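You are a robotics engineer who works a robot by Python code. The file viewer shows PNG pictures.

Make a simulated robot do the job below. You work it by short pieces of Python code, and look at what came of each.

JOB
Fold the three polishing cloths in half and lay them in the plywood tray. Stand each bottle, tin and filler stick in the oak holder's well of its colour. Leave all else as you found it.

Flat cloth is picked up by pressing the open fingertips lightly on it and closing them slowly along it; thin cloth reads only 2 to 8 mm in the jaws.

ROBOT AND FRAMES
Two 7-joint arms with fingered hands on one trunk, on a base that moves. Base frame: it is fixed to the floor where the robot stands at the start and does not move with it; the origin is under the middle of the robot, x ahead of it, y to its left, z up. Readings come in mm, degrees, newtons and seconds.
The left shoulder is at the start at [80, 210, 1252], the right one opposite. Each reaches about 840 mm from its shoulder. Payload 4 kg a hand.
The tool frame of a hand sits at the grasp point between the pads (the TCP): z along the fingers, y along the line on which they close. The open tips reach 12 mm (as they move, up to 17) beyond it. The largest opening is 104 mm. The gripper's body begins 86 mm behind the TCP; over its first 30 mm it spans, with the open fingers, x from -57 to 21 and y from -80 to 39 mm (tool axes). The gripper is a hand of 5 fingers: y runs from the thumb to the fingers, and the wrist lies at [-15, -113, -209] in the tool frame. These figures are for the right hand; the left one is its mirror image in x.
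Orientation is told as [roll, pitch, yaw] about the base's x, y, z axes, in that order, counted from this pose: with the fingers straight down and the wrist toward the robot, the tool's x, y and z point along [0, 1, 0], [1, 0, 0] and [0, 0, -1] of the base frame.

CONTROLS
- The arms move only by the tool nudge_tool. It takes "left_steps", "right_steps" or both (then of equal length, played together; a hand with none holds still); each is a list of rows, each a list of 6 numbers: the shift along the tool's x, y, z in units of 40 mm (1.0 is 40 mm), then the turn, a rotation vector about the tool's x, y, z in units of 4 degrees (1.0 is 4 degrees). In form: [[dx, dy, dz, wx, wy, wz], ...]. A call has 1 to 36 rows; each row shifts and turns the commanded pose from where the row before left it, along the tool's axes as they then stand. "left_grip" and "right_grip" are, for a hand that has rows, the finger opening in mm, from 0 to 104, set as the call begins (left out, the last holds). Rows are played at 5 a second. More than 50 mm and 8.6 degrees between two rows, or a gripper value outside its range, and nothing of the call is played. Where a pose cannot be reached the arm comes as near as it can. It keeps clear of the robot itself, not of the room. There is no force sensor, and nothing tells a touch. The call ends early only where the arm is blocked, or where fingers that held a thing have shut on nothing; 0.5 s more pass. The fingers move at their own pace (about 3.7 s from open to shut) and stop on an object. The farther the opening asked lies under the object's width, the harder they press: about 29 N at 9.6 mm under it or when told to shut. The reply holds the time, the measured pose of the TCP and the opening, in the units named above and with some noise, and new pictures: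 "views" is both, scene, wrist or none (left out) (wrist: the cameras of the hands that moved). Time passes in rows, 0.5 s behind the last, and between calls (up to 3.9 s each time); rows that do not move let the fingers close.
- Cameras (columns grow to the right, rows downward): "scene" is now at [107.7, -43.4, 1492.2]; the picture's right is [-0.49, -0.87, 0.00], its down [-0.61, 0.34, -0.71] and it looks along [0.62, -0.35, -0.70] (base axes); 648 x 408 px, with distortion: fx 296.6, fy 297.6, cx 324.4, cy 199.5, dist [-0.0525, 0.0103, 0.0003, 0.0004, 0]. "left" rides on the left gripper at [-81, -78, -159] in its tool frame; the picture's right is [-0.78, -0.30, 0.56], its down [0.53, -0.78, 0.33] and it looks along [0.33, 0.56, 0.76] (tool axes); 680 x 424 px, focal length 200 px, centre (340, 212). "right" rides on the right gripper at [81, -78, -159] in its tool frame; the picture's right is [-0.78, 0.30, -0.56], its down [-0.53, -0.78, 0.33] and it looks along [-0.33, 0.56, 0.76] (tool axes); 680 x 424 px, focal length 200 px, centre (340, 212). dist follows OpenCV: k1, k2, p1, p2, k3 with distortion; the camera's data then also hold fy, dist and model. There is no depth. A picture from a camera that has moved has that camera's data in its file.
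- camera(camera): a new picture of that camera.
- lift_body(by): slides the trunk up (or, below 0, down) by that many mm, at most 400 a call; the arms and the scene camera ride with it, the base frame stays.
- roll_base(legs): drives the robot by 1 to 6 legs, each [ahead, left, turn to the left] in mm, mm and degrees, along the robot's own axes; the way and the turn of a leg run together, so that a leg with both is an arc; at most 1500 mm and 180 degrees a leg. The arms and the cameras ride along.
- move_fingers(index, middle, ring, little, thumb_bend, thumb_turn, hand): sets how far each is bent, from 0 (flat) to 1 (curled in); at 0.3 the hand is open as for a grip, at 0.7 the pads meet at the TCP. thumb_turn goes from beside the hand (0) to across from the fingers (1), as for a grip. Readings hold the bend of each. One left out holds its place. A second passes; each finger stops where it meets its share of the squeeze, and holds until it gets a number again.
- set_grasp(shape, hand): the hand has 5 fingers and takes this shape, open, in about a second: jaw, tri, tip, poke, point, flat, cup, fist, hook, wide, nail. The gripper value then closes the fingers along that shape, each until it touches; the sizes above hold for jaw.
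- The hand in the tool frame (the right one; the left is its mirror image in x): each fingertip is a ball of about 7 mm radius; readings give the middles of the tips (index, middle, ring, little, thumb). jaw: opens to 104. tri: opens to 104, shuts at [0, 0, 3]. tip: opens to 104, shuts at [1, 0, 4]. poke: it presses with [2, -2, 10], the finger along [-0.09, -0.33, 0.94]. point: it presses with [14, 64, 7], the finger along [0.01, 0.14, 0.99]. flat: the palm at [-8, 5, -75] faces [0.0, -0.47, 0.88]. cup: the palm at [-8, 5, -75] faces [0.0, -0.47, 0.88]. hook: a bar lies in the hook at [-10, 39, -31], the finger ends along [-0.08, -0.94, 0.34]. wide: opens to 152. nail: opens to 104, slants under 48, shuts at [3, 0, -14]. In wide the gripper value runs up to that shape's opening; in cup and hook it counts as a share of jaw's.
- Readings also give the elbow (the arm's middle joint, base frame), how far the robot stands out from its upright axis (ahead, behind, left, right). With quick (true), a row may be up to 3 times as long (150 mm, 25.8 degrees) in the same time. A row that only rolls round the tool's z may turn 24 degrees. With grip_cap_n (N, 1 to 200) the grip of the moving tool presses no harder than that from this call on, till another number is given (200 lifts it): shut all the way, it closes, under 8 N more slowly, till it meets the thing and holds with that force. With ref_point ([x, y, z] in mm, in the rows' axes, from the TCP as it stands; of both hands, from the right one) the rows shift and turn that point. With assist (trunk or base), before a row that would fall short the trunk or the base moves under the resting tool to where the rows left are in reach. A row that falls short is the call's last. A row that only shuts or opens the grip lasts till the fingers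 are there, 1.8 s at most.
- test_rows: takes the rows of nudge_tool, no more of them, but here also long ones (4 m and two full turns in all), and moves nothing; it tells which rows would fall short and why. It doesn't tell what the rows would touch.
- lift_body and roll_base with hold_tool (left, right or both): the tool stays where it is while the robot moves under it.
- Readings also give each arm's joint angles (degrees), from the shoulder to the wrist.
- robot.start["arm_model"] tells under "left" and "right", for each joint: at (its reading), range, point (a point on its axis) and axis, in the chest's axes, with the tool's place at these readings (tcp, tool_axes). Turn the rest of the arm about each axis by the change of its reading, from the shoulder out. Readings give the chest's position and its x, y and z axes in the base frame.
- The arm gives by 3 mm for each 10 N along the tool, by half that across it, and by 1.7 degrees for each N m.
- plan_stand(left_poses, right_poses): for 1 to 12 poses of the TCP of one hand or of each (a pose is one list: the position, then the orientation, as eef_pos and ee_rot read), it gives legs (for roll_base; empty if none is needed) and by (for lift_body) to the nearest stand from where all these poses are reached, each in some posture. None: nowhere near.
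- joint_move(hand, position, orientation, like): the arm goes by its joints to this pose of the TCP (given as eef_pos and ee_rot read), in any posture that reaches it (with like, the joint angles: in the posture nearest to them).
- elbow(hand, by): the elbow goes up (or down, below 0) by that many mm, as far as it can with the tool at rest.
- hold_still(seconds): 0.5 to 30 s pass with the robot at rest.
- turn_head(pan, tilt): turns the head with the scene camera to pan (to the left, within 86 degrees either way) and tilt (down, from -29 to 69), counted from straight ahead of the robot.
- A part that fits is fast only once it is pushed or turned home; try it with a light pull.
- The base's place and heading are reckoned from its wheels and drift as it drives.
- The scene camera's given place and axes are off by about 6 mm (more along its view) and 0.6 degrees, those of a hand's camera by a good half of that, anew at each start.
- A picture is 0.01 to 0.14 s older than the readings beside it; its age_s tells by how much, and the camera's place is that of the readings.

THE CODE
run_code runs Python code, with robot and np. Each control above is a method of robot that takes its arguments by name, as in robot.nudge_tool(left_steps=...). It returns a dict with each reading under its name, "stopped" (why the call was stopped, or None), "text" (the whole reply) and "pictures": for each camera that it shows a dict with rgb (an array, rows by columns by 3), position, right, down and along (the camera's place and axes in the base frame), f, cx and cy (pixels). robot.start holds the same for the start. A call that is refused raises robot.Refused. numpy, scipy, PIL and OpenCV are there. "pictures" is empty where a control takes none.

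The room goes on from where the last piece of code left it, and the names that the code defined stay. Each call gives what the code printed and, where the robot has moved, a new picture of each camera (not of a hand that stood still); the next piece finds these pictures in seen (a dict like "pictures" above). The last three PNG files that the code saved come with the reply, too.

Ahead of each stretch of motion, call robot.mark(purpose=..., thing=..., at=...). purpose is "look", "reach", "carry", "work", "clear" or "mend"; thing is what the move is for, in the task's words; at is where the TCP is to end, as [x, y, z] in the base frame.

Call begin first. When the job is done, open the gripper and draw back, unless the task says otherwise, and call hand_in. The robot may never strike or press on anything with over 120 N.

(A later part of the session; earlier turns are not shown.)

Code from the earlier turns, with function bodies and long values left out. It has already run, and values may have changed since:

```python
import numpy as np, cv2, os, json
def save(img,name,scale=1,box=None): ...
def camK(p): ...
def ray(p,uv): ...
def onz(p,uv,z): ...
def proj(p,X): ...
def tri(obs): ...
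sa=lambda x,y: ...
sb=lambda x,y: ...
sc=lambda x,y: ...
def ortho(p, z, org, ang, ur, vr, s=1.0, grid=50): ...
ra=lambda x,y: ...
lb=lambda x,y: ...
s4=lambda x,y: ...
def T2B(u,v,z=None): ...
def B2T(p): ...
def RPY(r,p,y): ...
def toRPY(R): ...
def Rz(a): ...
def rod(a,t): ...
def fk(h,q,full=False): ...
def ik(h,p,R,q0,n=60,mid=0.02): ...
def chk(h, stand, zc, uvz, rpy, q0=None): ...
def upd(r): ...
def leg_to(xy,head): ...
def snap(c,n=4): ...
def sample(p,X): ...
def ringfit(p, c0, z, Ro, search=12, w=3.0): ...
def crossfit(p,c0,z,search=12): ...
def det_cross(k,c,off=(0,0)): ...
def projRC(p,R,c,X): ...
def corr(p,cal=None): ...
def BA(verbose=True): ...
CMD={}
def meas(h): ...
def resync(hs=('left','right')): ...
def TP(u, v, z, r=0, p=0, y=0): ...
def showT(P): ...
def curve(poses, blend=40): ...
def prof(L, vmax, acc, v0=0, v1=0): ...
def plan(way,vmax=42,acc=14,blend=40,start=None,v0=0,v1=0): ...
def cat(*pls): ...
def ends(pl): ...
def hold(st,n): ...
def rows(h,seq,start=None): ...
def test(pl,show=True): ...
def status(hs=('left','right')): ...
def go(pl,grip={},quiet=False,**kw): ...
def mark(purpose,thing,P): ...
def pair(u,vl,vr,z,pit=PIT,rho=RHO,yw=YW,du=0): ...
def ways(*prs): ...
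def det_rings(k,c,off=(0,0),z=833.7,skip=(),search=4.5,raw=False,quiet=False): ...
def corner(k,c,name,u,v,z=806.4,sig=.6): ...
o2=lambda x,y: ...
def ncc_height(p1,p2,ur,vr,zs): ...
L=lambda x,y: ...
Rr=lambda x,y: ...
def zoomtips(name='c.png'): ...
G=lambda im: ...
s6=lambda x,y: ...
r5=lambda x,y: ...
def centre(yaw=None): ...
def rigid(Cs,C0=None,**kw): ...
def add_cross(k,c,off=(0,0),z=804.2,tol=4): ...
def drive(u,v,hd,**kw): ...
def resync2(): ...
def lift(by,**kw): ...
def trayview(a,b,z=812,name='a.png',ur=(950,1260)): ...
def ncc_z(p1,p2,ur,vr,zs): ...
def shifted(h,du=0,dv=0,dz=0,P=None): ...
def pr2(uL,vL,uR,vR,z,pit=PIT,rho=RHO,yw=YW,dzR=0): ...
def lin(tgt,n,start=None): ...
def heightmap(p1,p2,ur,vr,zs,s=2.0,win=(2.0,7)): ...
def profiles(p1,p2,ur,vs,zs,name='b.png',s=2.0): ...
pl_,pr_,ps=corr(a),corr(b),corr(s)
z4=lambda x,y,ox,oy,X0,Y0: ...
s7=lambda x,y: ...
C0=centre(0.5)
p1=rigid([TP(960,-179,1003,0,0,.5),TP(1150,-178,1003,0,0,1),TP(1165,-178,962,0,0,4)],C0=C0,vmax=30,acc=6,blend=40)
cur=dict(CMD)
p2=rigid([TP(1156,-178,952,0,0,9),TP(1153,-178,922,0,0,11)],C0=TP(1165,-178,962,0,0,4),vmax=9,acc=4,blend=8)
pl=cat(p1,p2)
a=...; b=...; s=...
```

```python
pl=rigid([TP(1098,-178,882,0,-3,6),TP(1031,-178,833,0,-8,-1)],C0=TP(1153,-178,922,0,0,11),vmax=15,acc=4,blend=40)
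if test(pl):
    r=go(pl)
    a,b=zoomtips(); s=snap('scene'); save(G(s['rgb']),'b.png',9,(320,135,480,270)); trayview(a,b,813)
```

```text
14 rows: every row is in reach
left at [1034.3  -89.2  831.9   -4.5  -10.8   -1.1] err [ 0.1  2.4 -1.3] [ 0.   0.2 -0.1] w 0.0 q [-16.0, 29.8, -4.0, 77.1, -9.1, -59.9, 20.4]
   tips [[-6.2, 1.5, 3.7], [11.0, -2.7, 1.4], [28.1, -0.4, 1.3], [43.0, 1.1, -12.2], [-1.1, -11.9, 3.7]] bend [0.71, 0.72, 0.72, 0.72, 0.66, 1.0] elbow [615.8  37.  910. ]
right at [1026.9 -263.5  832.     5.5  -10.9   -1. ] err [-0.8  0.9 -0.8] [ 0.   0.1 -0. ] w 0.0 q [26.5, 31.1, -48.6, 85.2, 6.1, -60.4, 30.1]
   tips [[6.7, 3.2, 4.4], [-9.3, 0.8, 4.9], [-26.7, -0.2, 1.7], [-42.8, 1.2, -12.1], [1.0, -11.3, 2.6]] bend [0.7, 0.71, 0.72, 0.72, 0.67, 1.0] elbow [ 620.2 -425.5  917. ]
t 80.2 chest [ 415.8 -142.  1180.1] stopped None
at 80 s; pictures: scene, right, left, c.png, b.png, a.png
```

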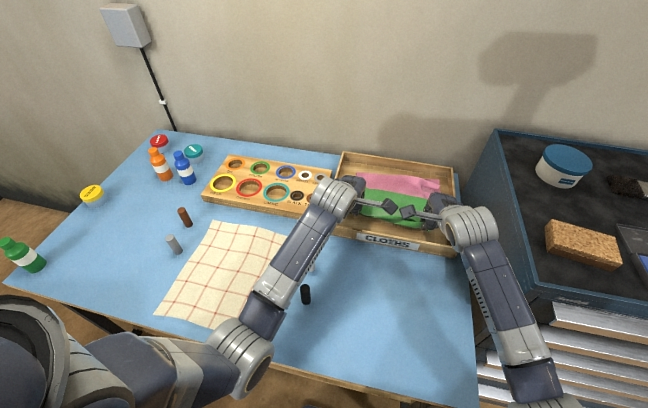

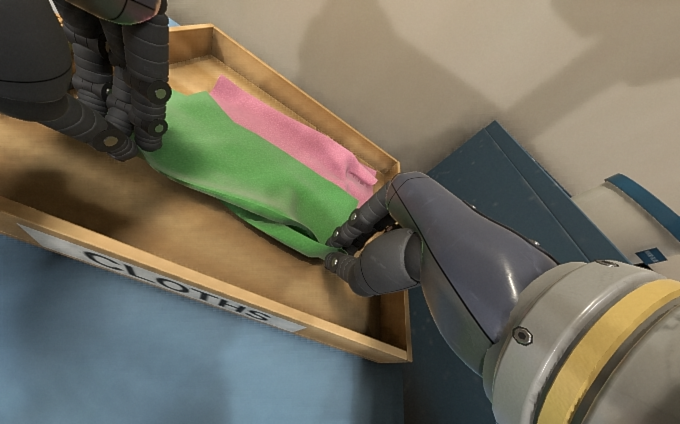

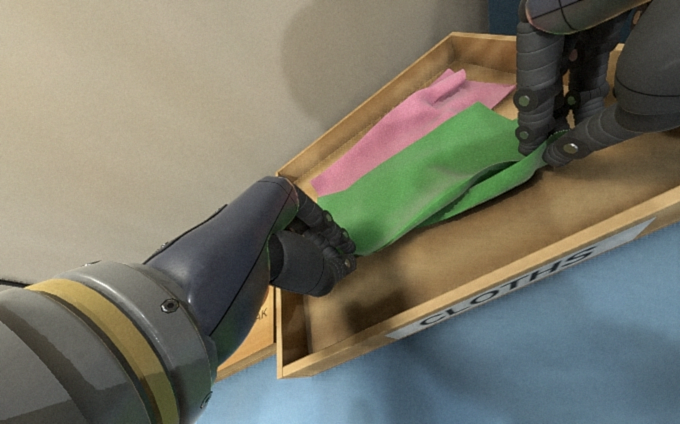

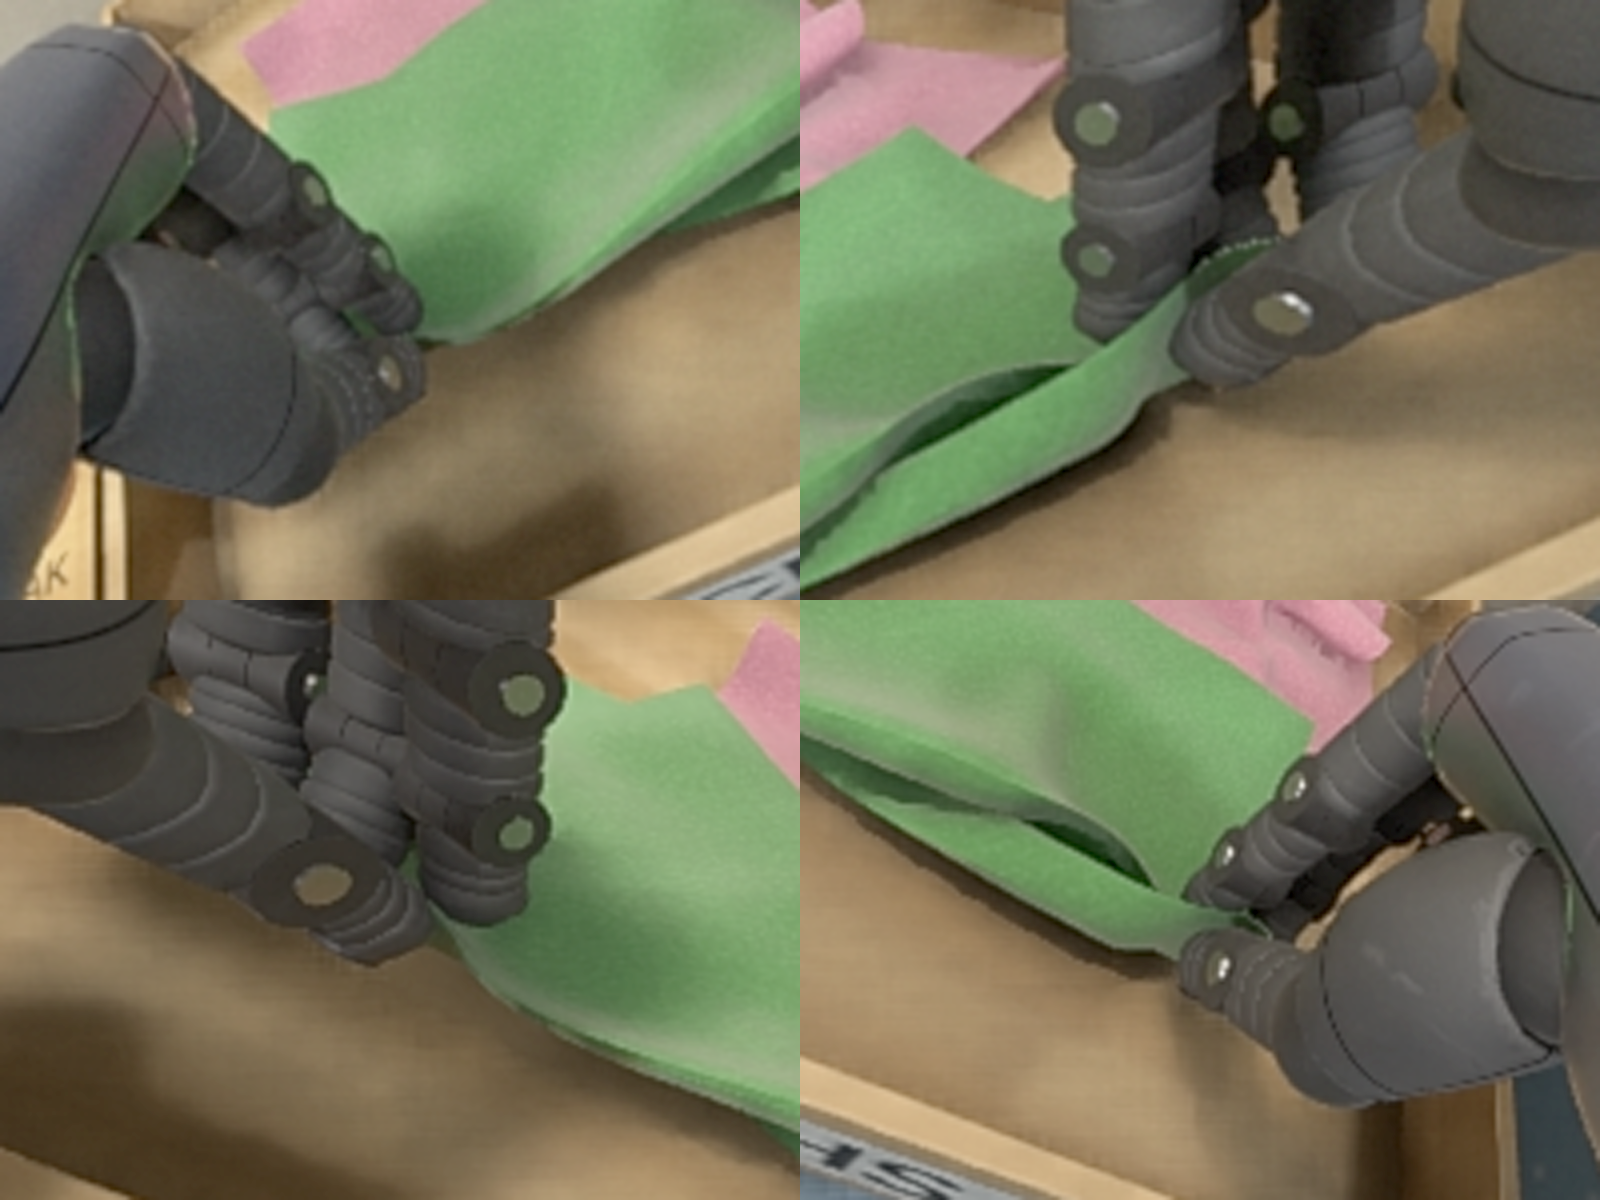

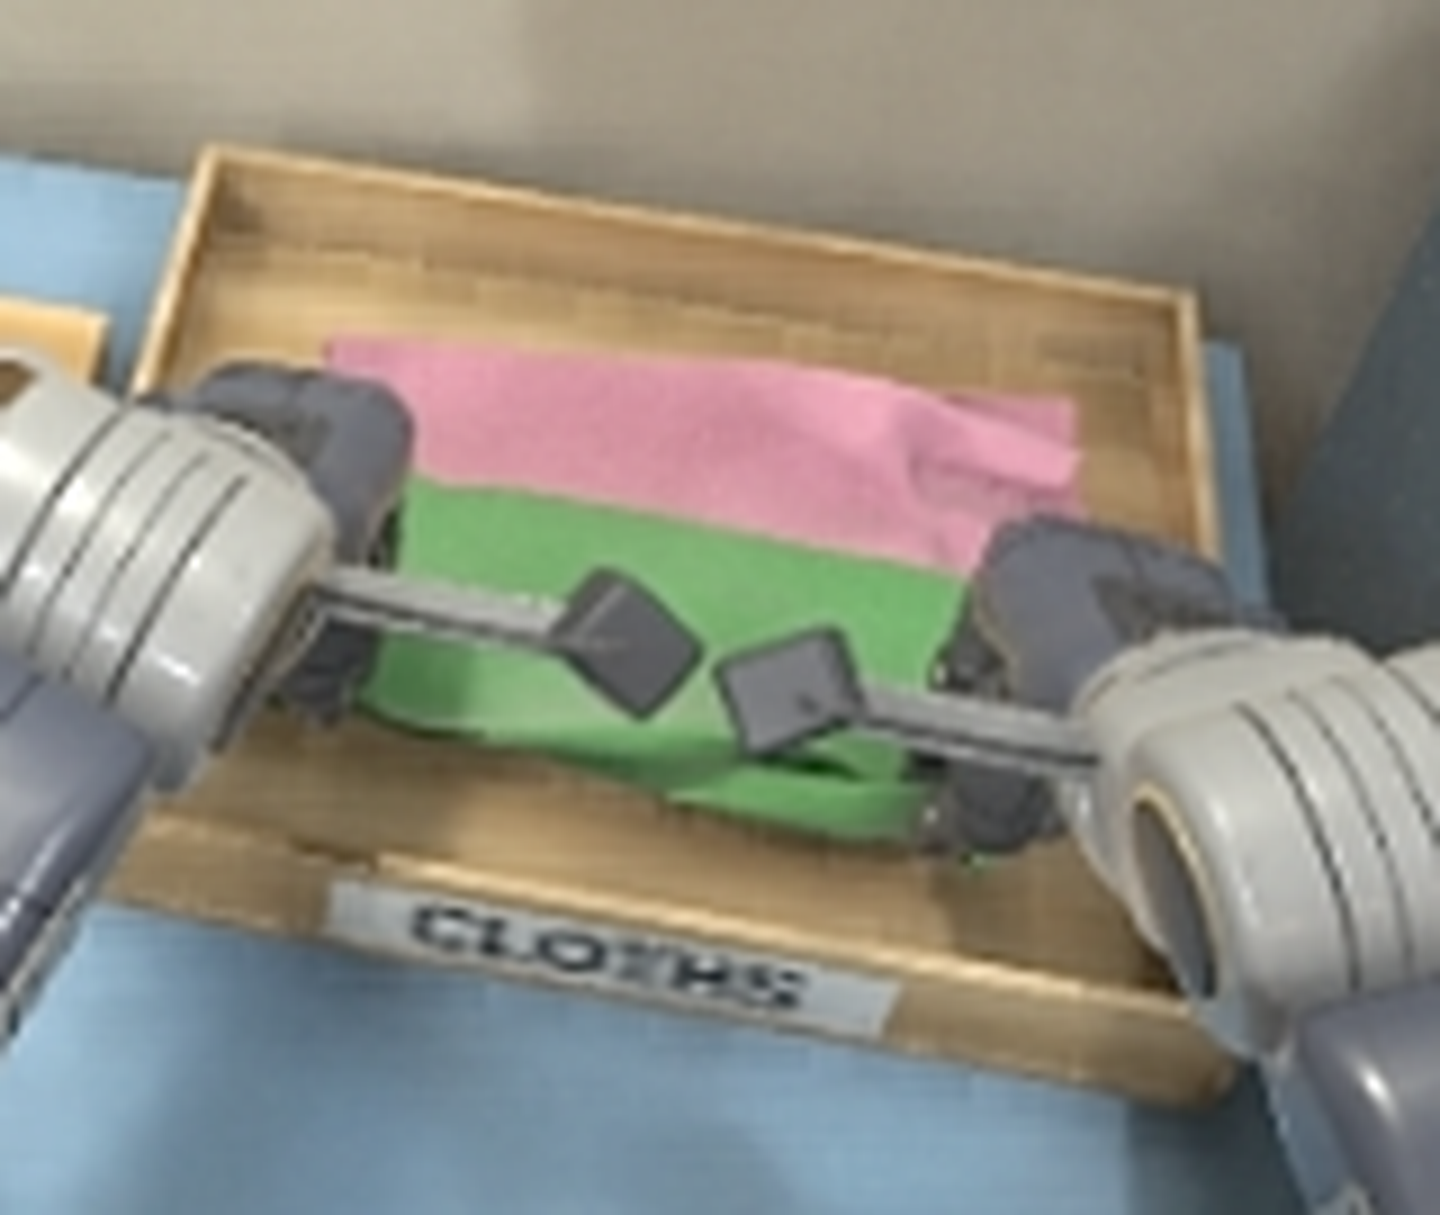

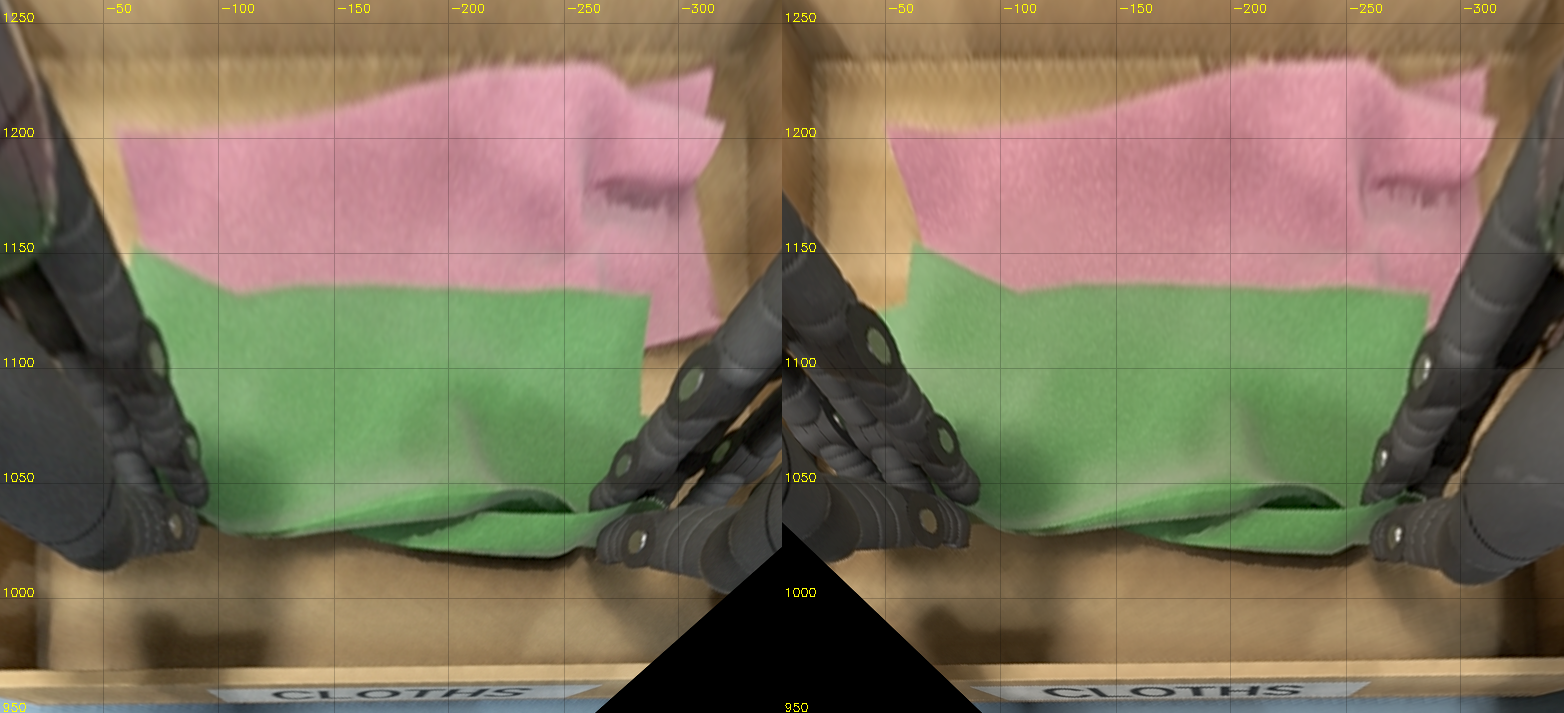

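```python
p0={'right':[CMD['right']]*2}
p1=plan({'right':[TP(1042,-265,862,7,-5,-1)]},vmax=10,acc=5)
pl=cat(p0,p1)
mark('mend','green polishing cloth',TP(1045,-255,828))
r=go(pl,{'right':26})
a,b=snap('left',8),snap('right',8)
profiles(corr(a),corr(b),(980,1150),[-170,-200,-225,-250],np.arange(804,850,1.))
trayview(a,b,813); save(G(a['rgb']),'c.png',5,(330,60,630,280))
```

```text
right at [1041.5 -265.   861.2    6.9   -4.8   -1.2] err [-0.5  0.  -0.8] [-0.1  0.2 -0.2] w 25.5 q [23.8, 40.9, -46.5, 80.8, 16.1, -68.7, 30.0]
   tips [[5.9, 19.9, 3.8], [-11.0, 20.1, 4.3], [-29.0, 20.8, 0.6], [-42.5, 21.8, -12.7], [-0.1, -21.2, 2.8]] bend [0.6, 0.6, 0.6, 0.6, 0.6, 1.0] elbow [ 662.2 -434.9  945. ]
t 82.6 chest [ 415.9 -142.  1180.5] stopped None
at 83 s; pictures: scene, right, b.png, a.png, c.png
```

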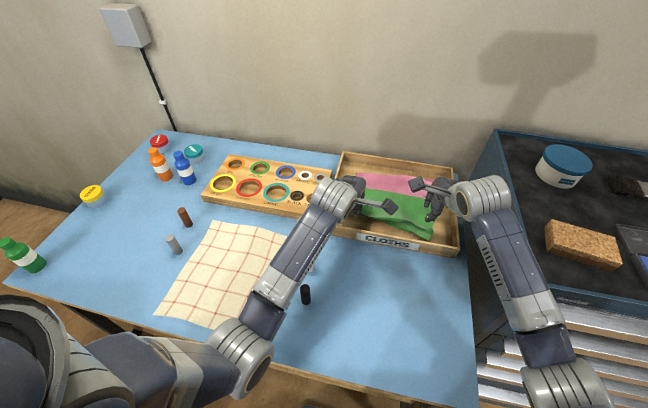

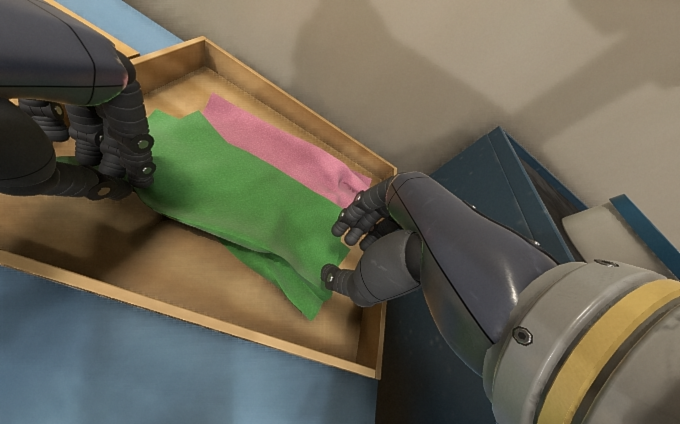

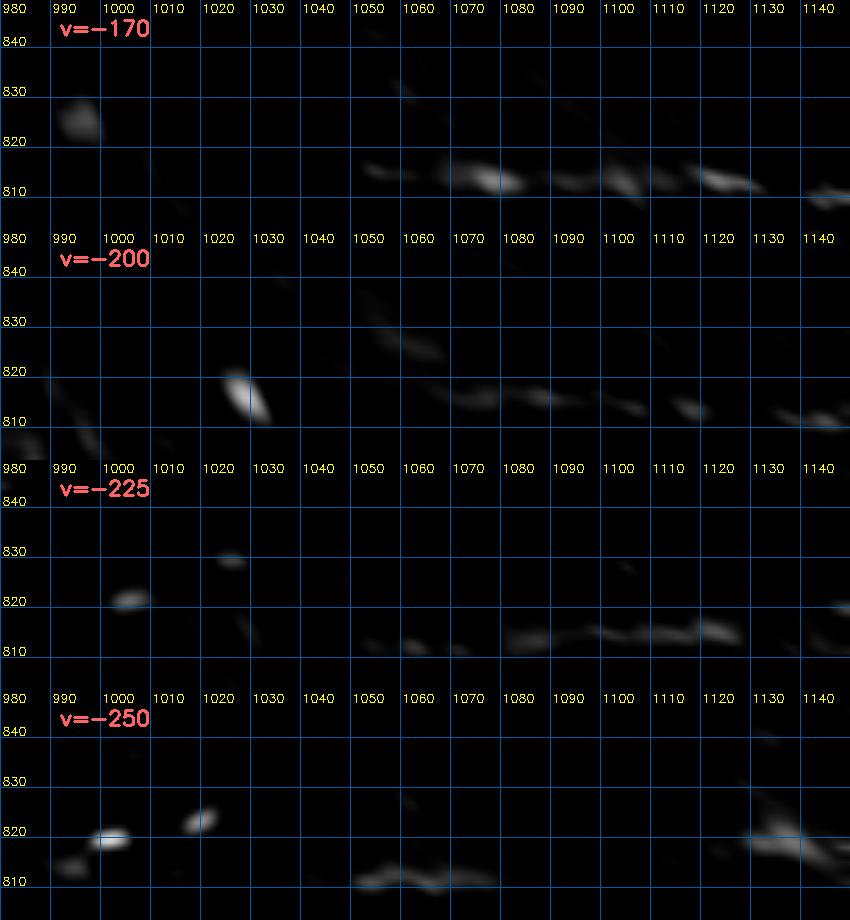

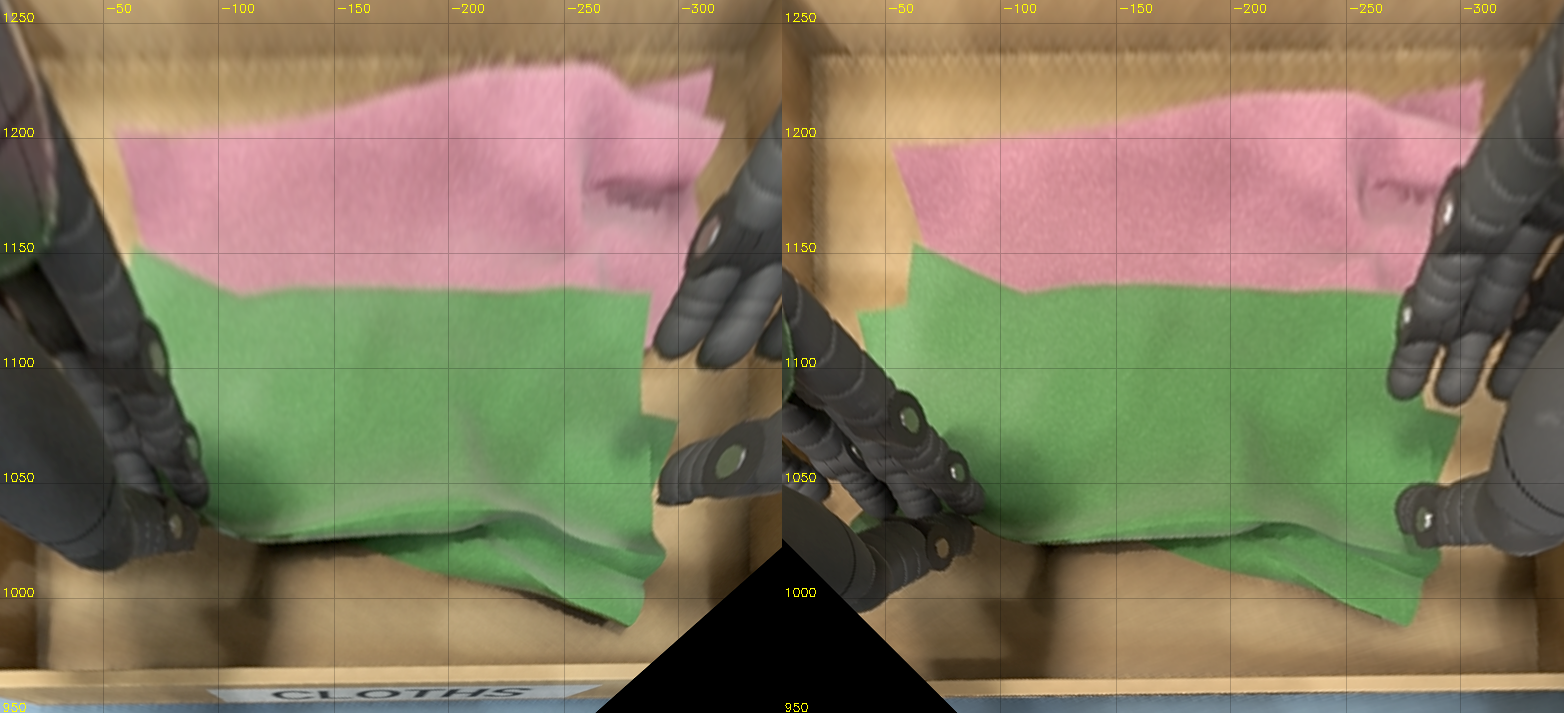

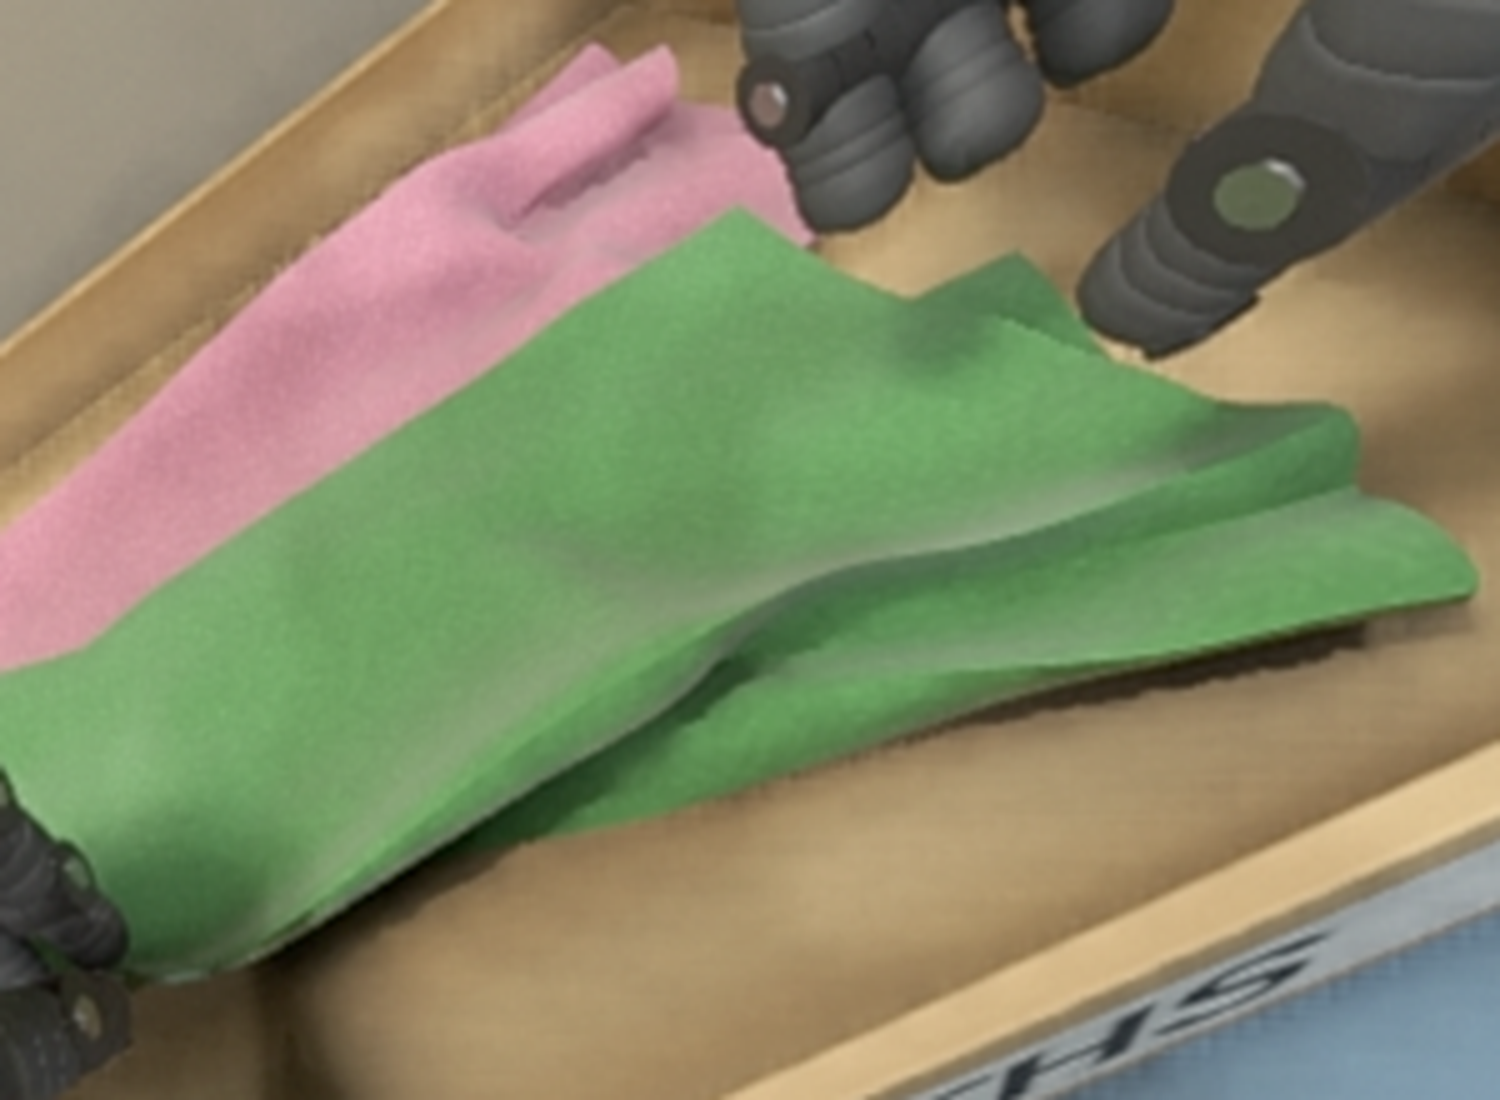

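```python
pl=plan({'right':[TP(1023,-258,850,7.5,-3.5,-6),TP(1023,-258,825.3,7.5,-3.5,-6)]},vmax=10,acc=4,blend=10)
mark('mend','green polishing cloth',TP(1023,-258,825))
r=go(pl)
a,b=zoomtips(); save(G(a['rgb']),'b.png',5,(430,60,680,260))
```

```text
right at [1022.3 -257.4  823.9    7.2   -3.7   -5.7] err [-0.7  0.6 -1.4] [-0.3 -0.2  0.3] w 25.5 q [23.0, 35.0, -47.5, 81.6, 8.9, -67.4, 36.3]
   tips [[5.9, 19.9, 3.8], [-11.0, 20.1, 4.3], [-29.0, 20.8, 0.6], [-42.5, 21.8, -12.7], [-0.1, -21.2, 2.8]] bend [0.6, 0.6, 0.6, 0.6, 0.6, 1.0] elbow [ 640.  -423.5  927. ]
t 84.7 chest [ 415.7 -142.  1180.5] stopped None
at 85 s; pictures: scene, right, c.png, b.png
```

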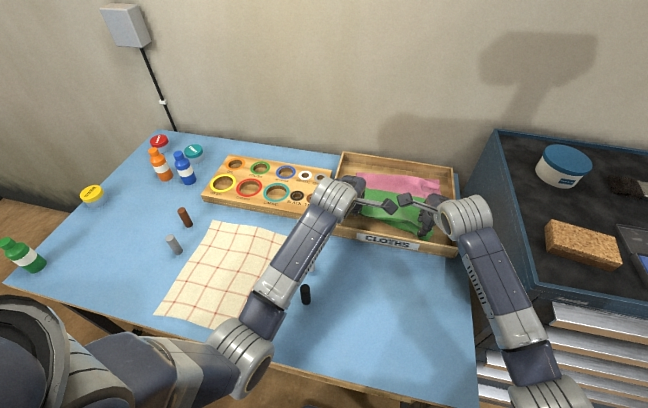

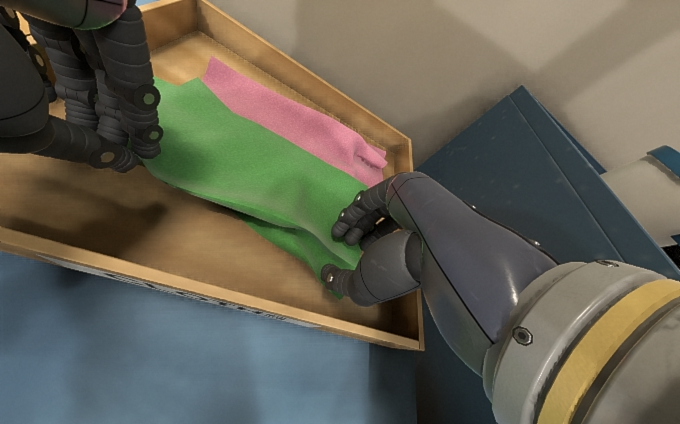

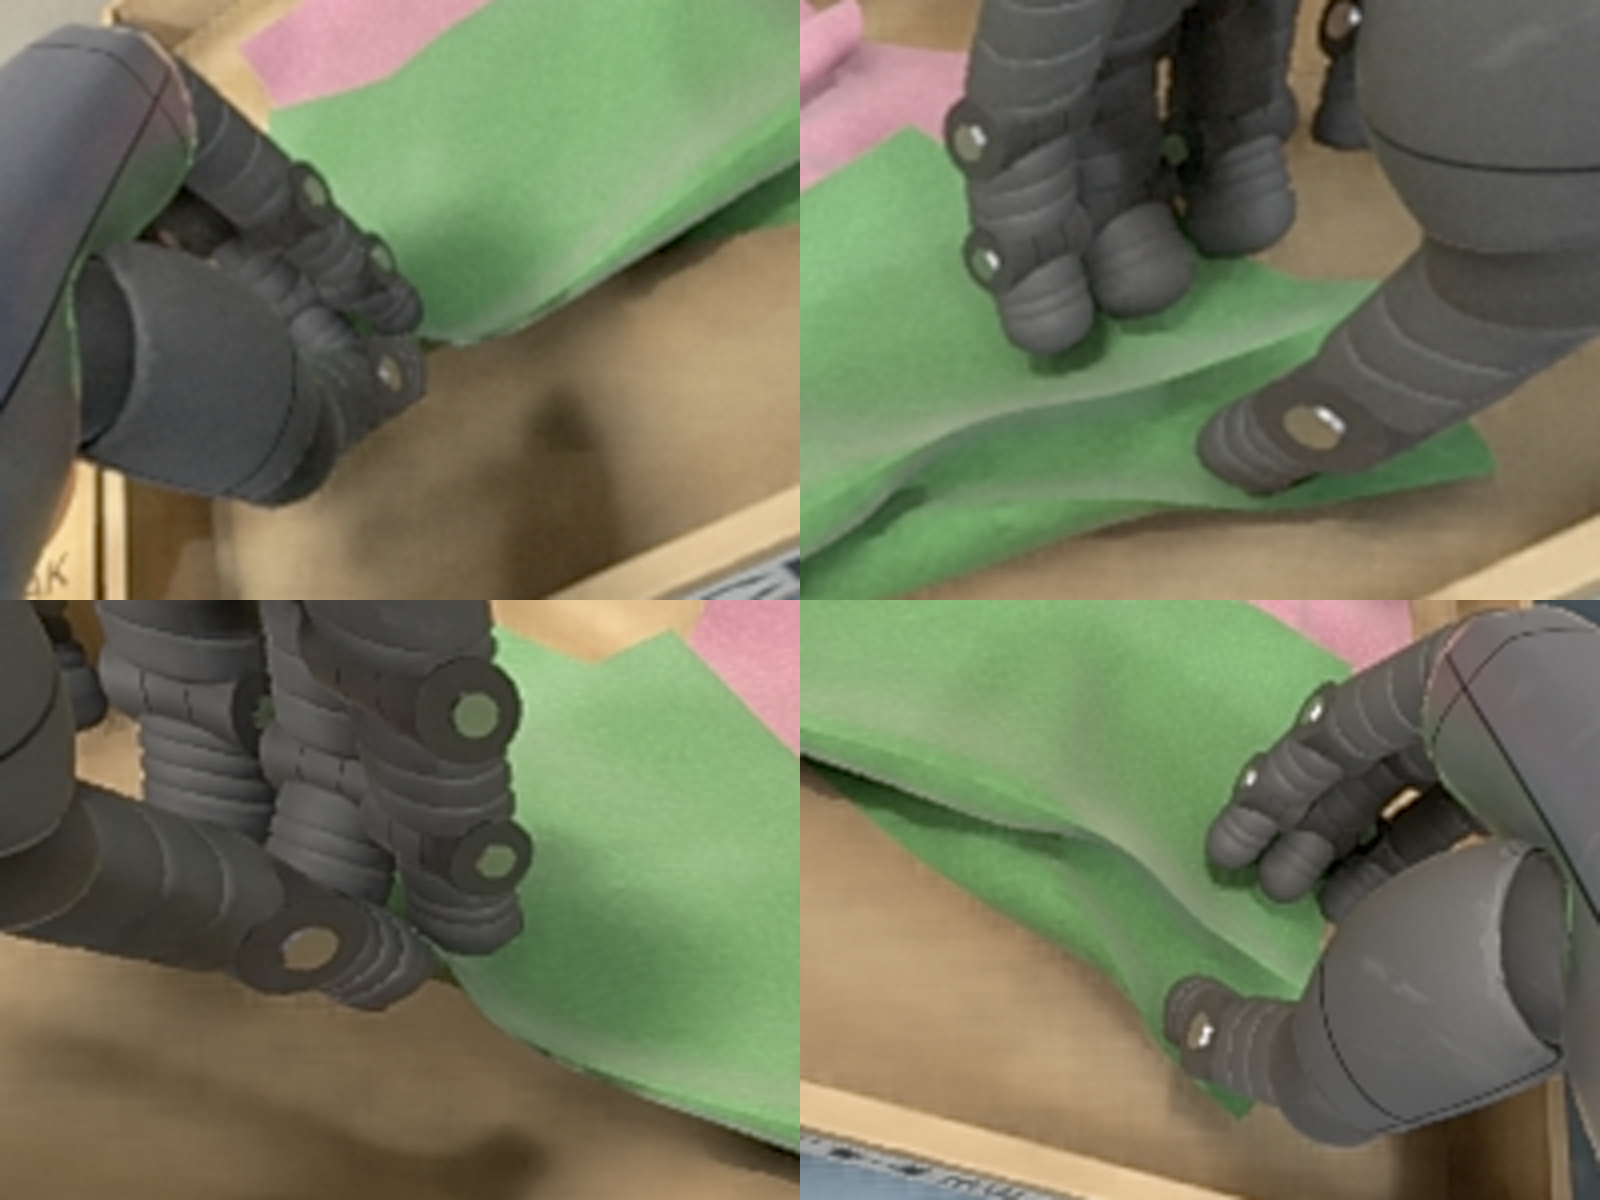

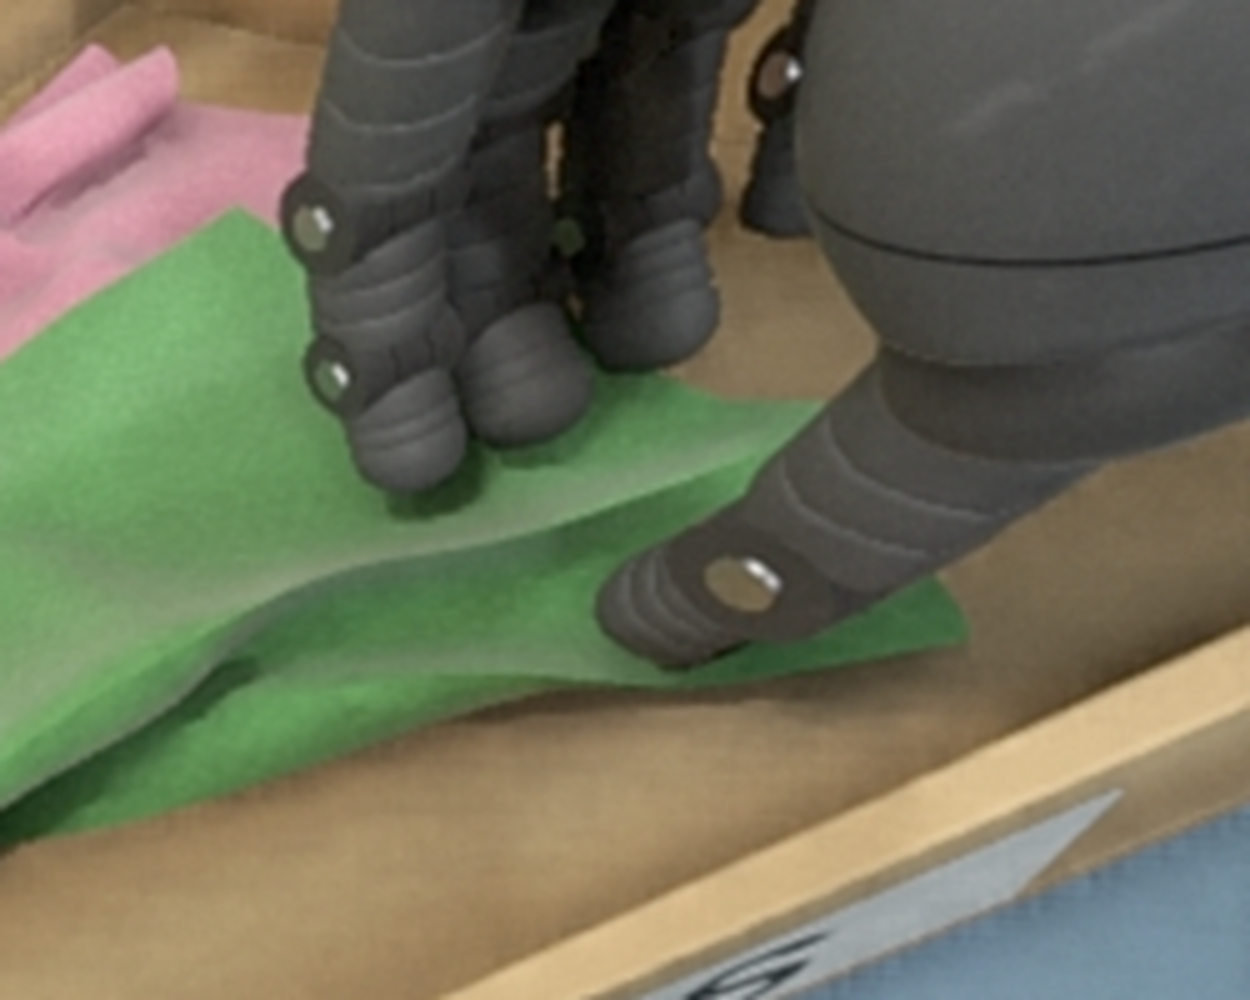

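```python
pl=lin({'right':TP(1024,-258,823.3,7.5,-2.5,-6)},1); pl=cat(pl,hold(ends(pl),6))
r=go(pl,{'right':1})
a,b=zoomtips(); save(G(a['rgb']),'b.png',5,(430,60,680,260)); trayview(a,b,813)
```

```text
right at [1022.8 -257.4  822.6    7.4   -2.5   -6.2] err [-1.2  0.6 -0.7] [-0.1  0.  -0.2] w 0.0 q [22.5, 35.7, -47.1, 80.6, 9.7, -68.2, 36.7]
   tips [[6.3, 4.3, 5.3], [-11.1, 2.1, 4.9], [-28.1, -0.2, 0.7], [-43.3, 1.6, -11.9], [-1.3, -8.2, 3.7]] bend [0.69, 0.71, 0.72, 0.72, 0.7, 1.0] elbow [ 644.2 -423.4  929. ]
t 86.5 chest [ 415.7 -141.9 1180.6] stopped None
at 87 s; pictures: scene, right, c.png, b.png, a.png
```

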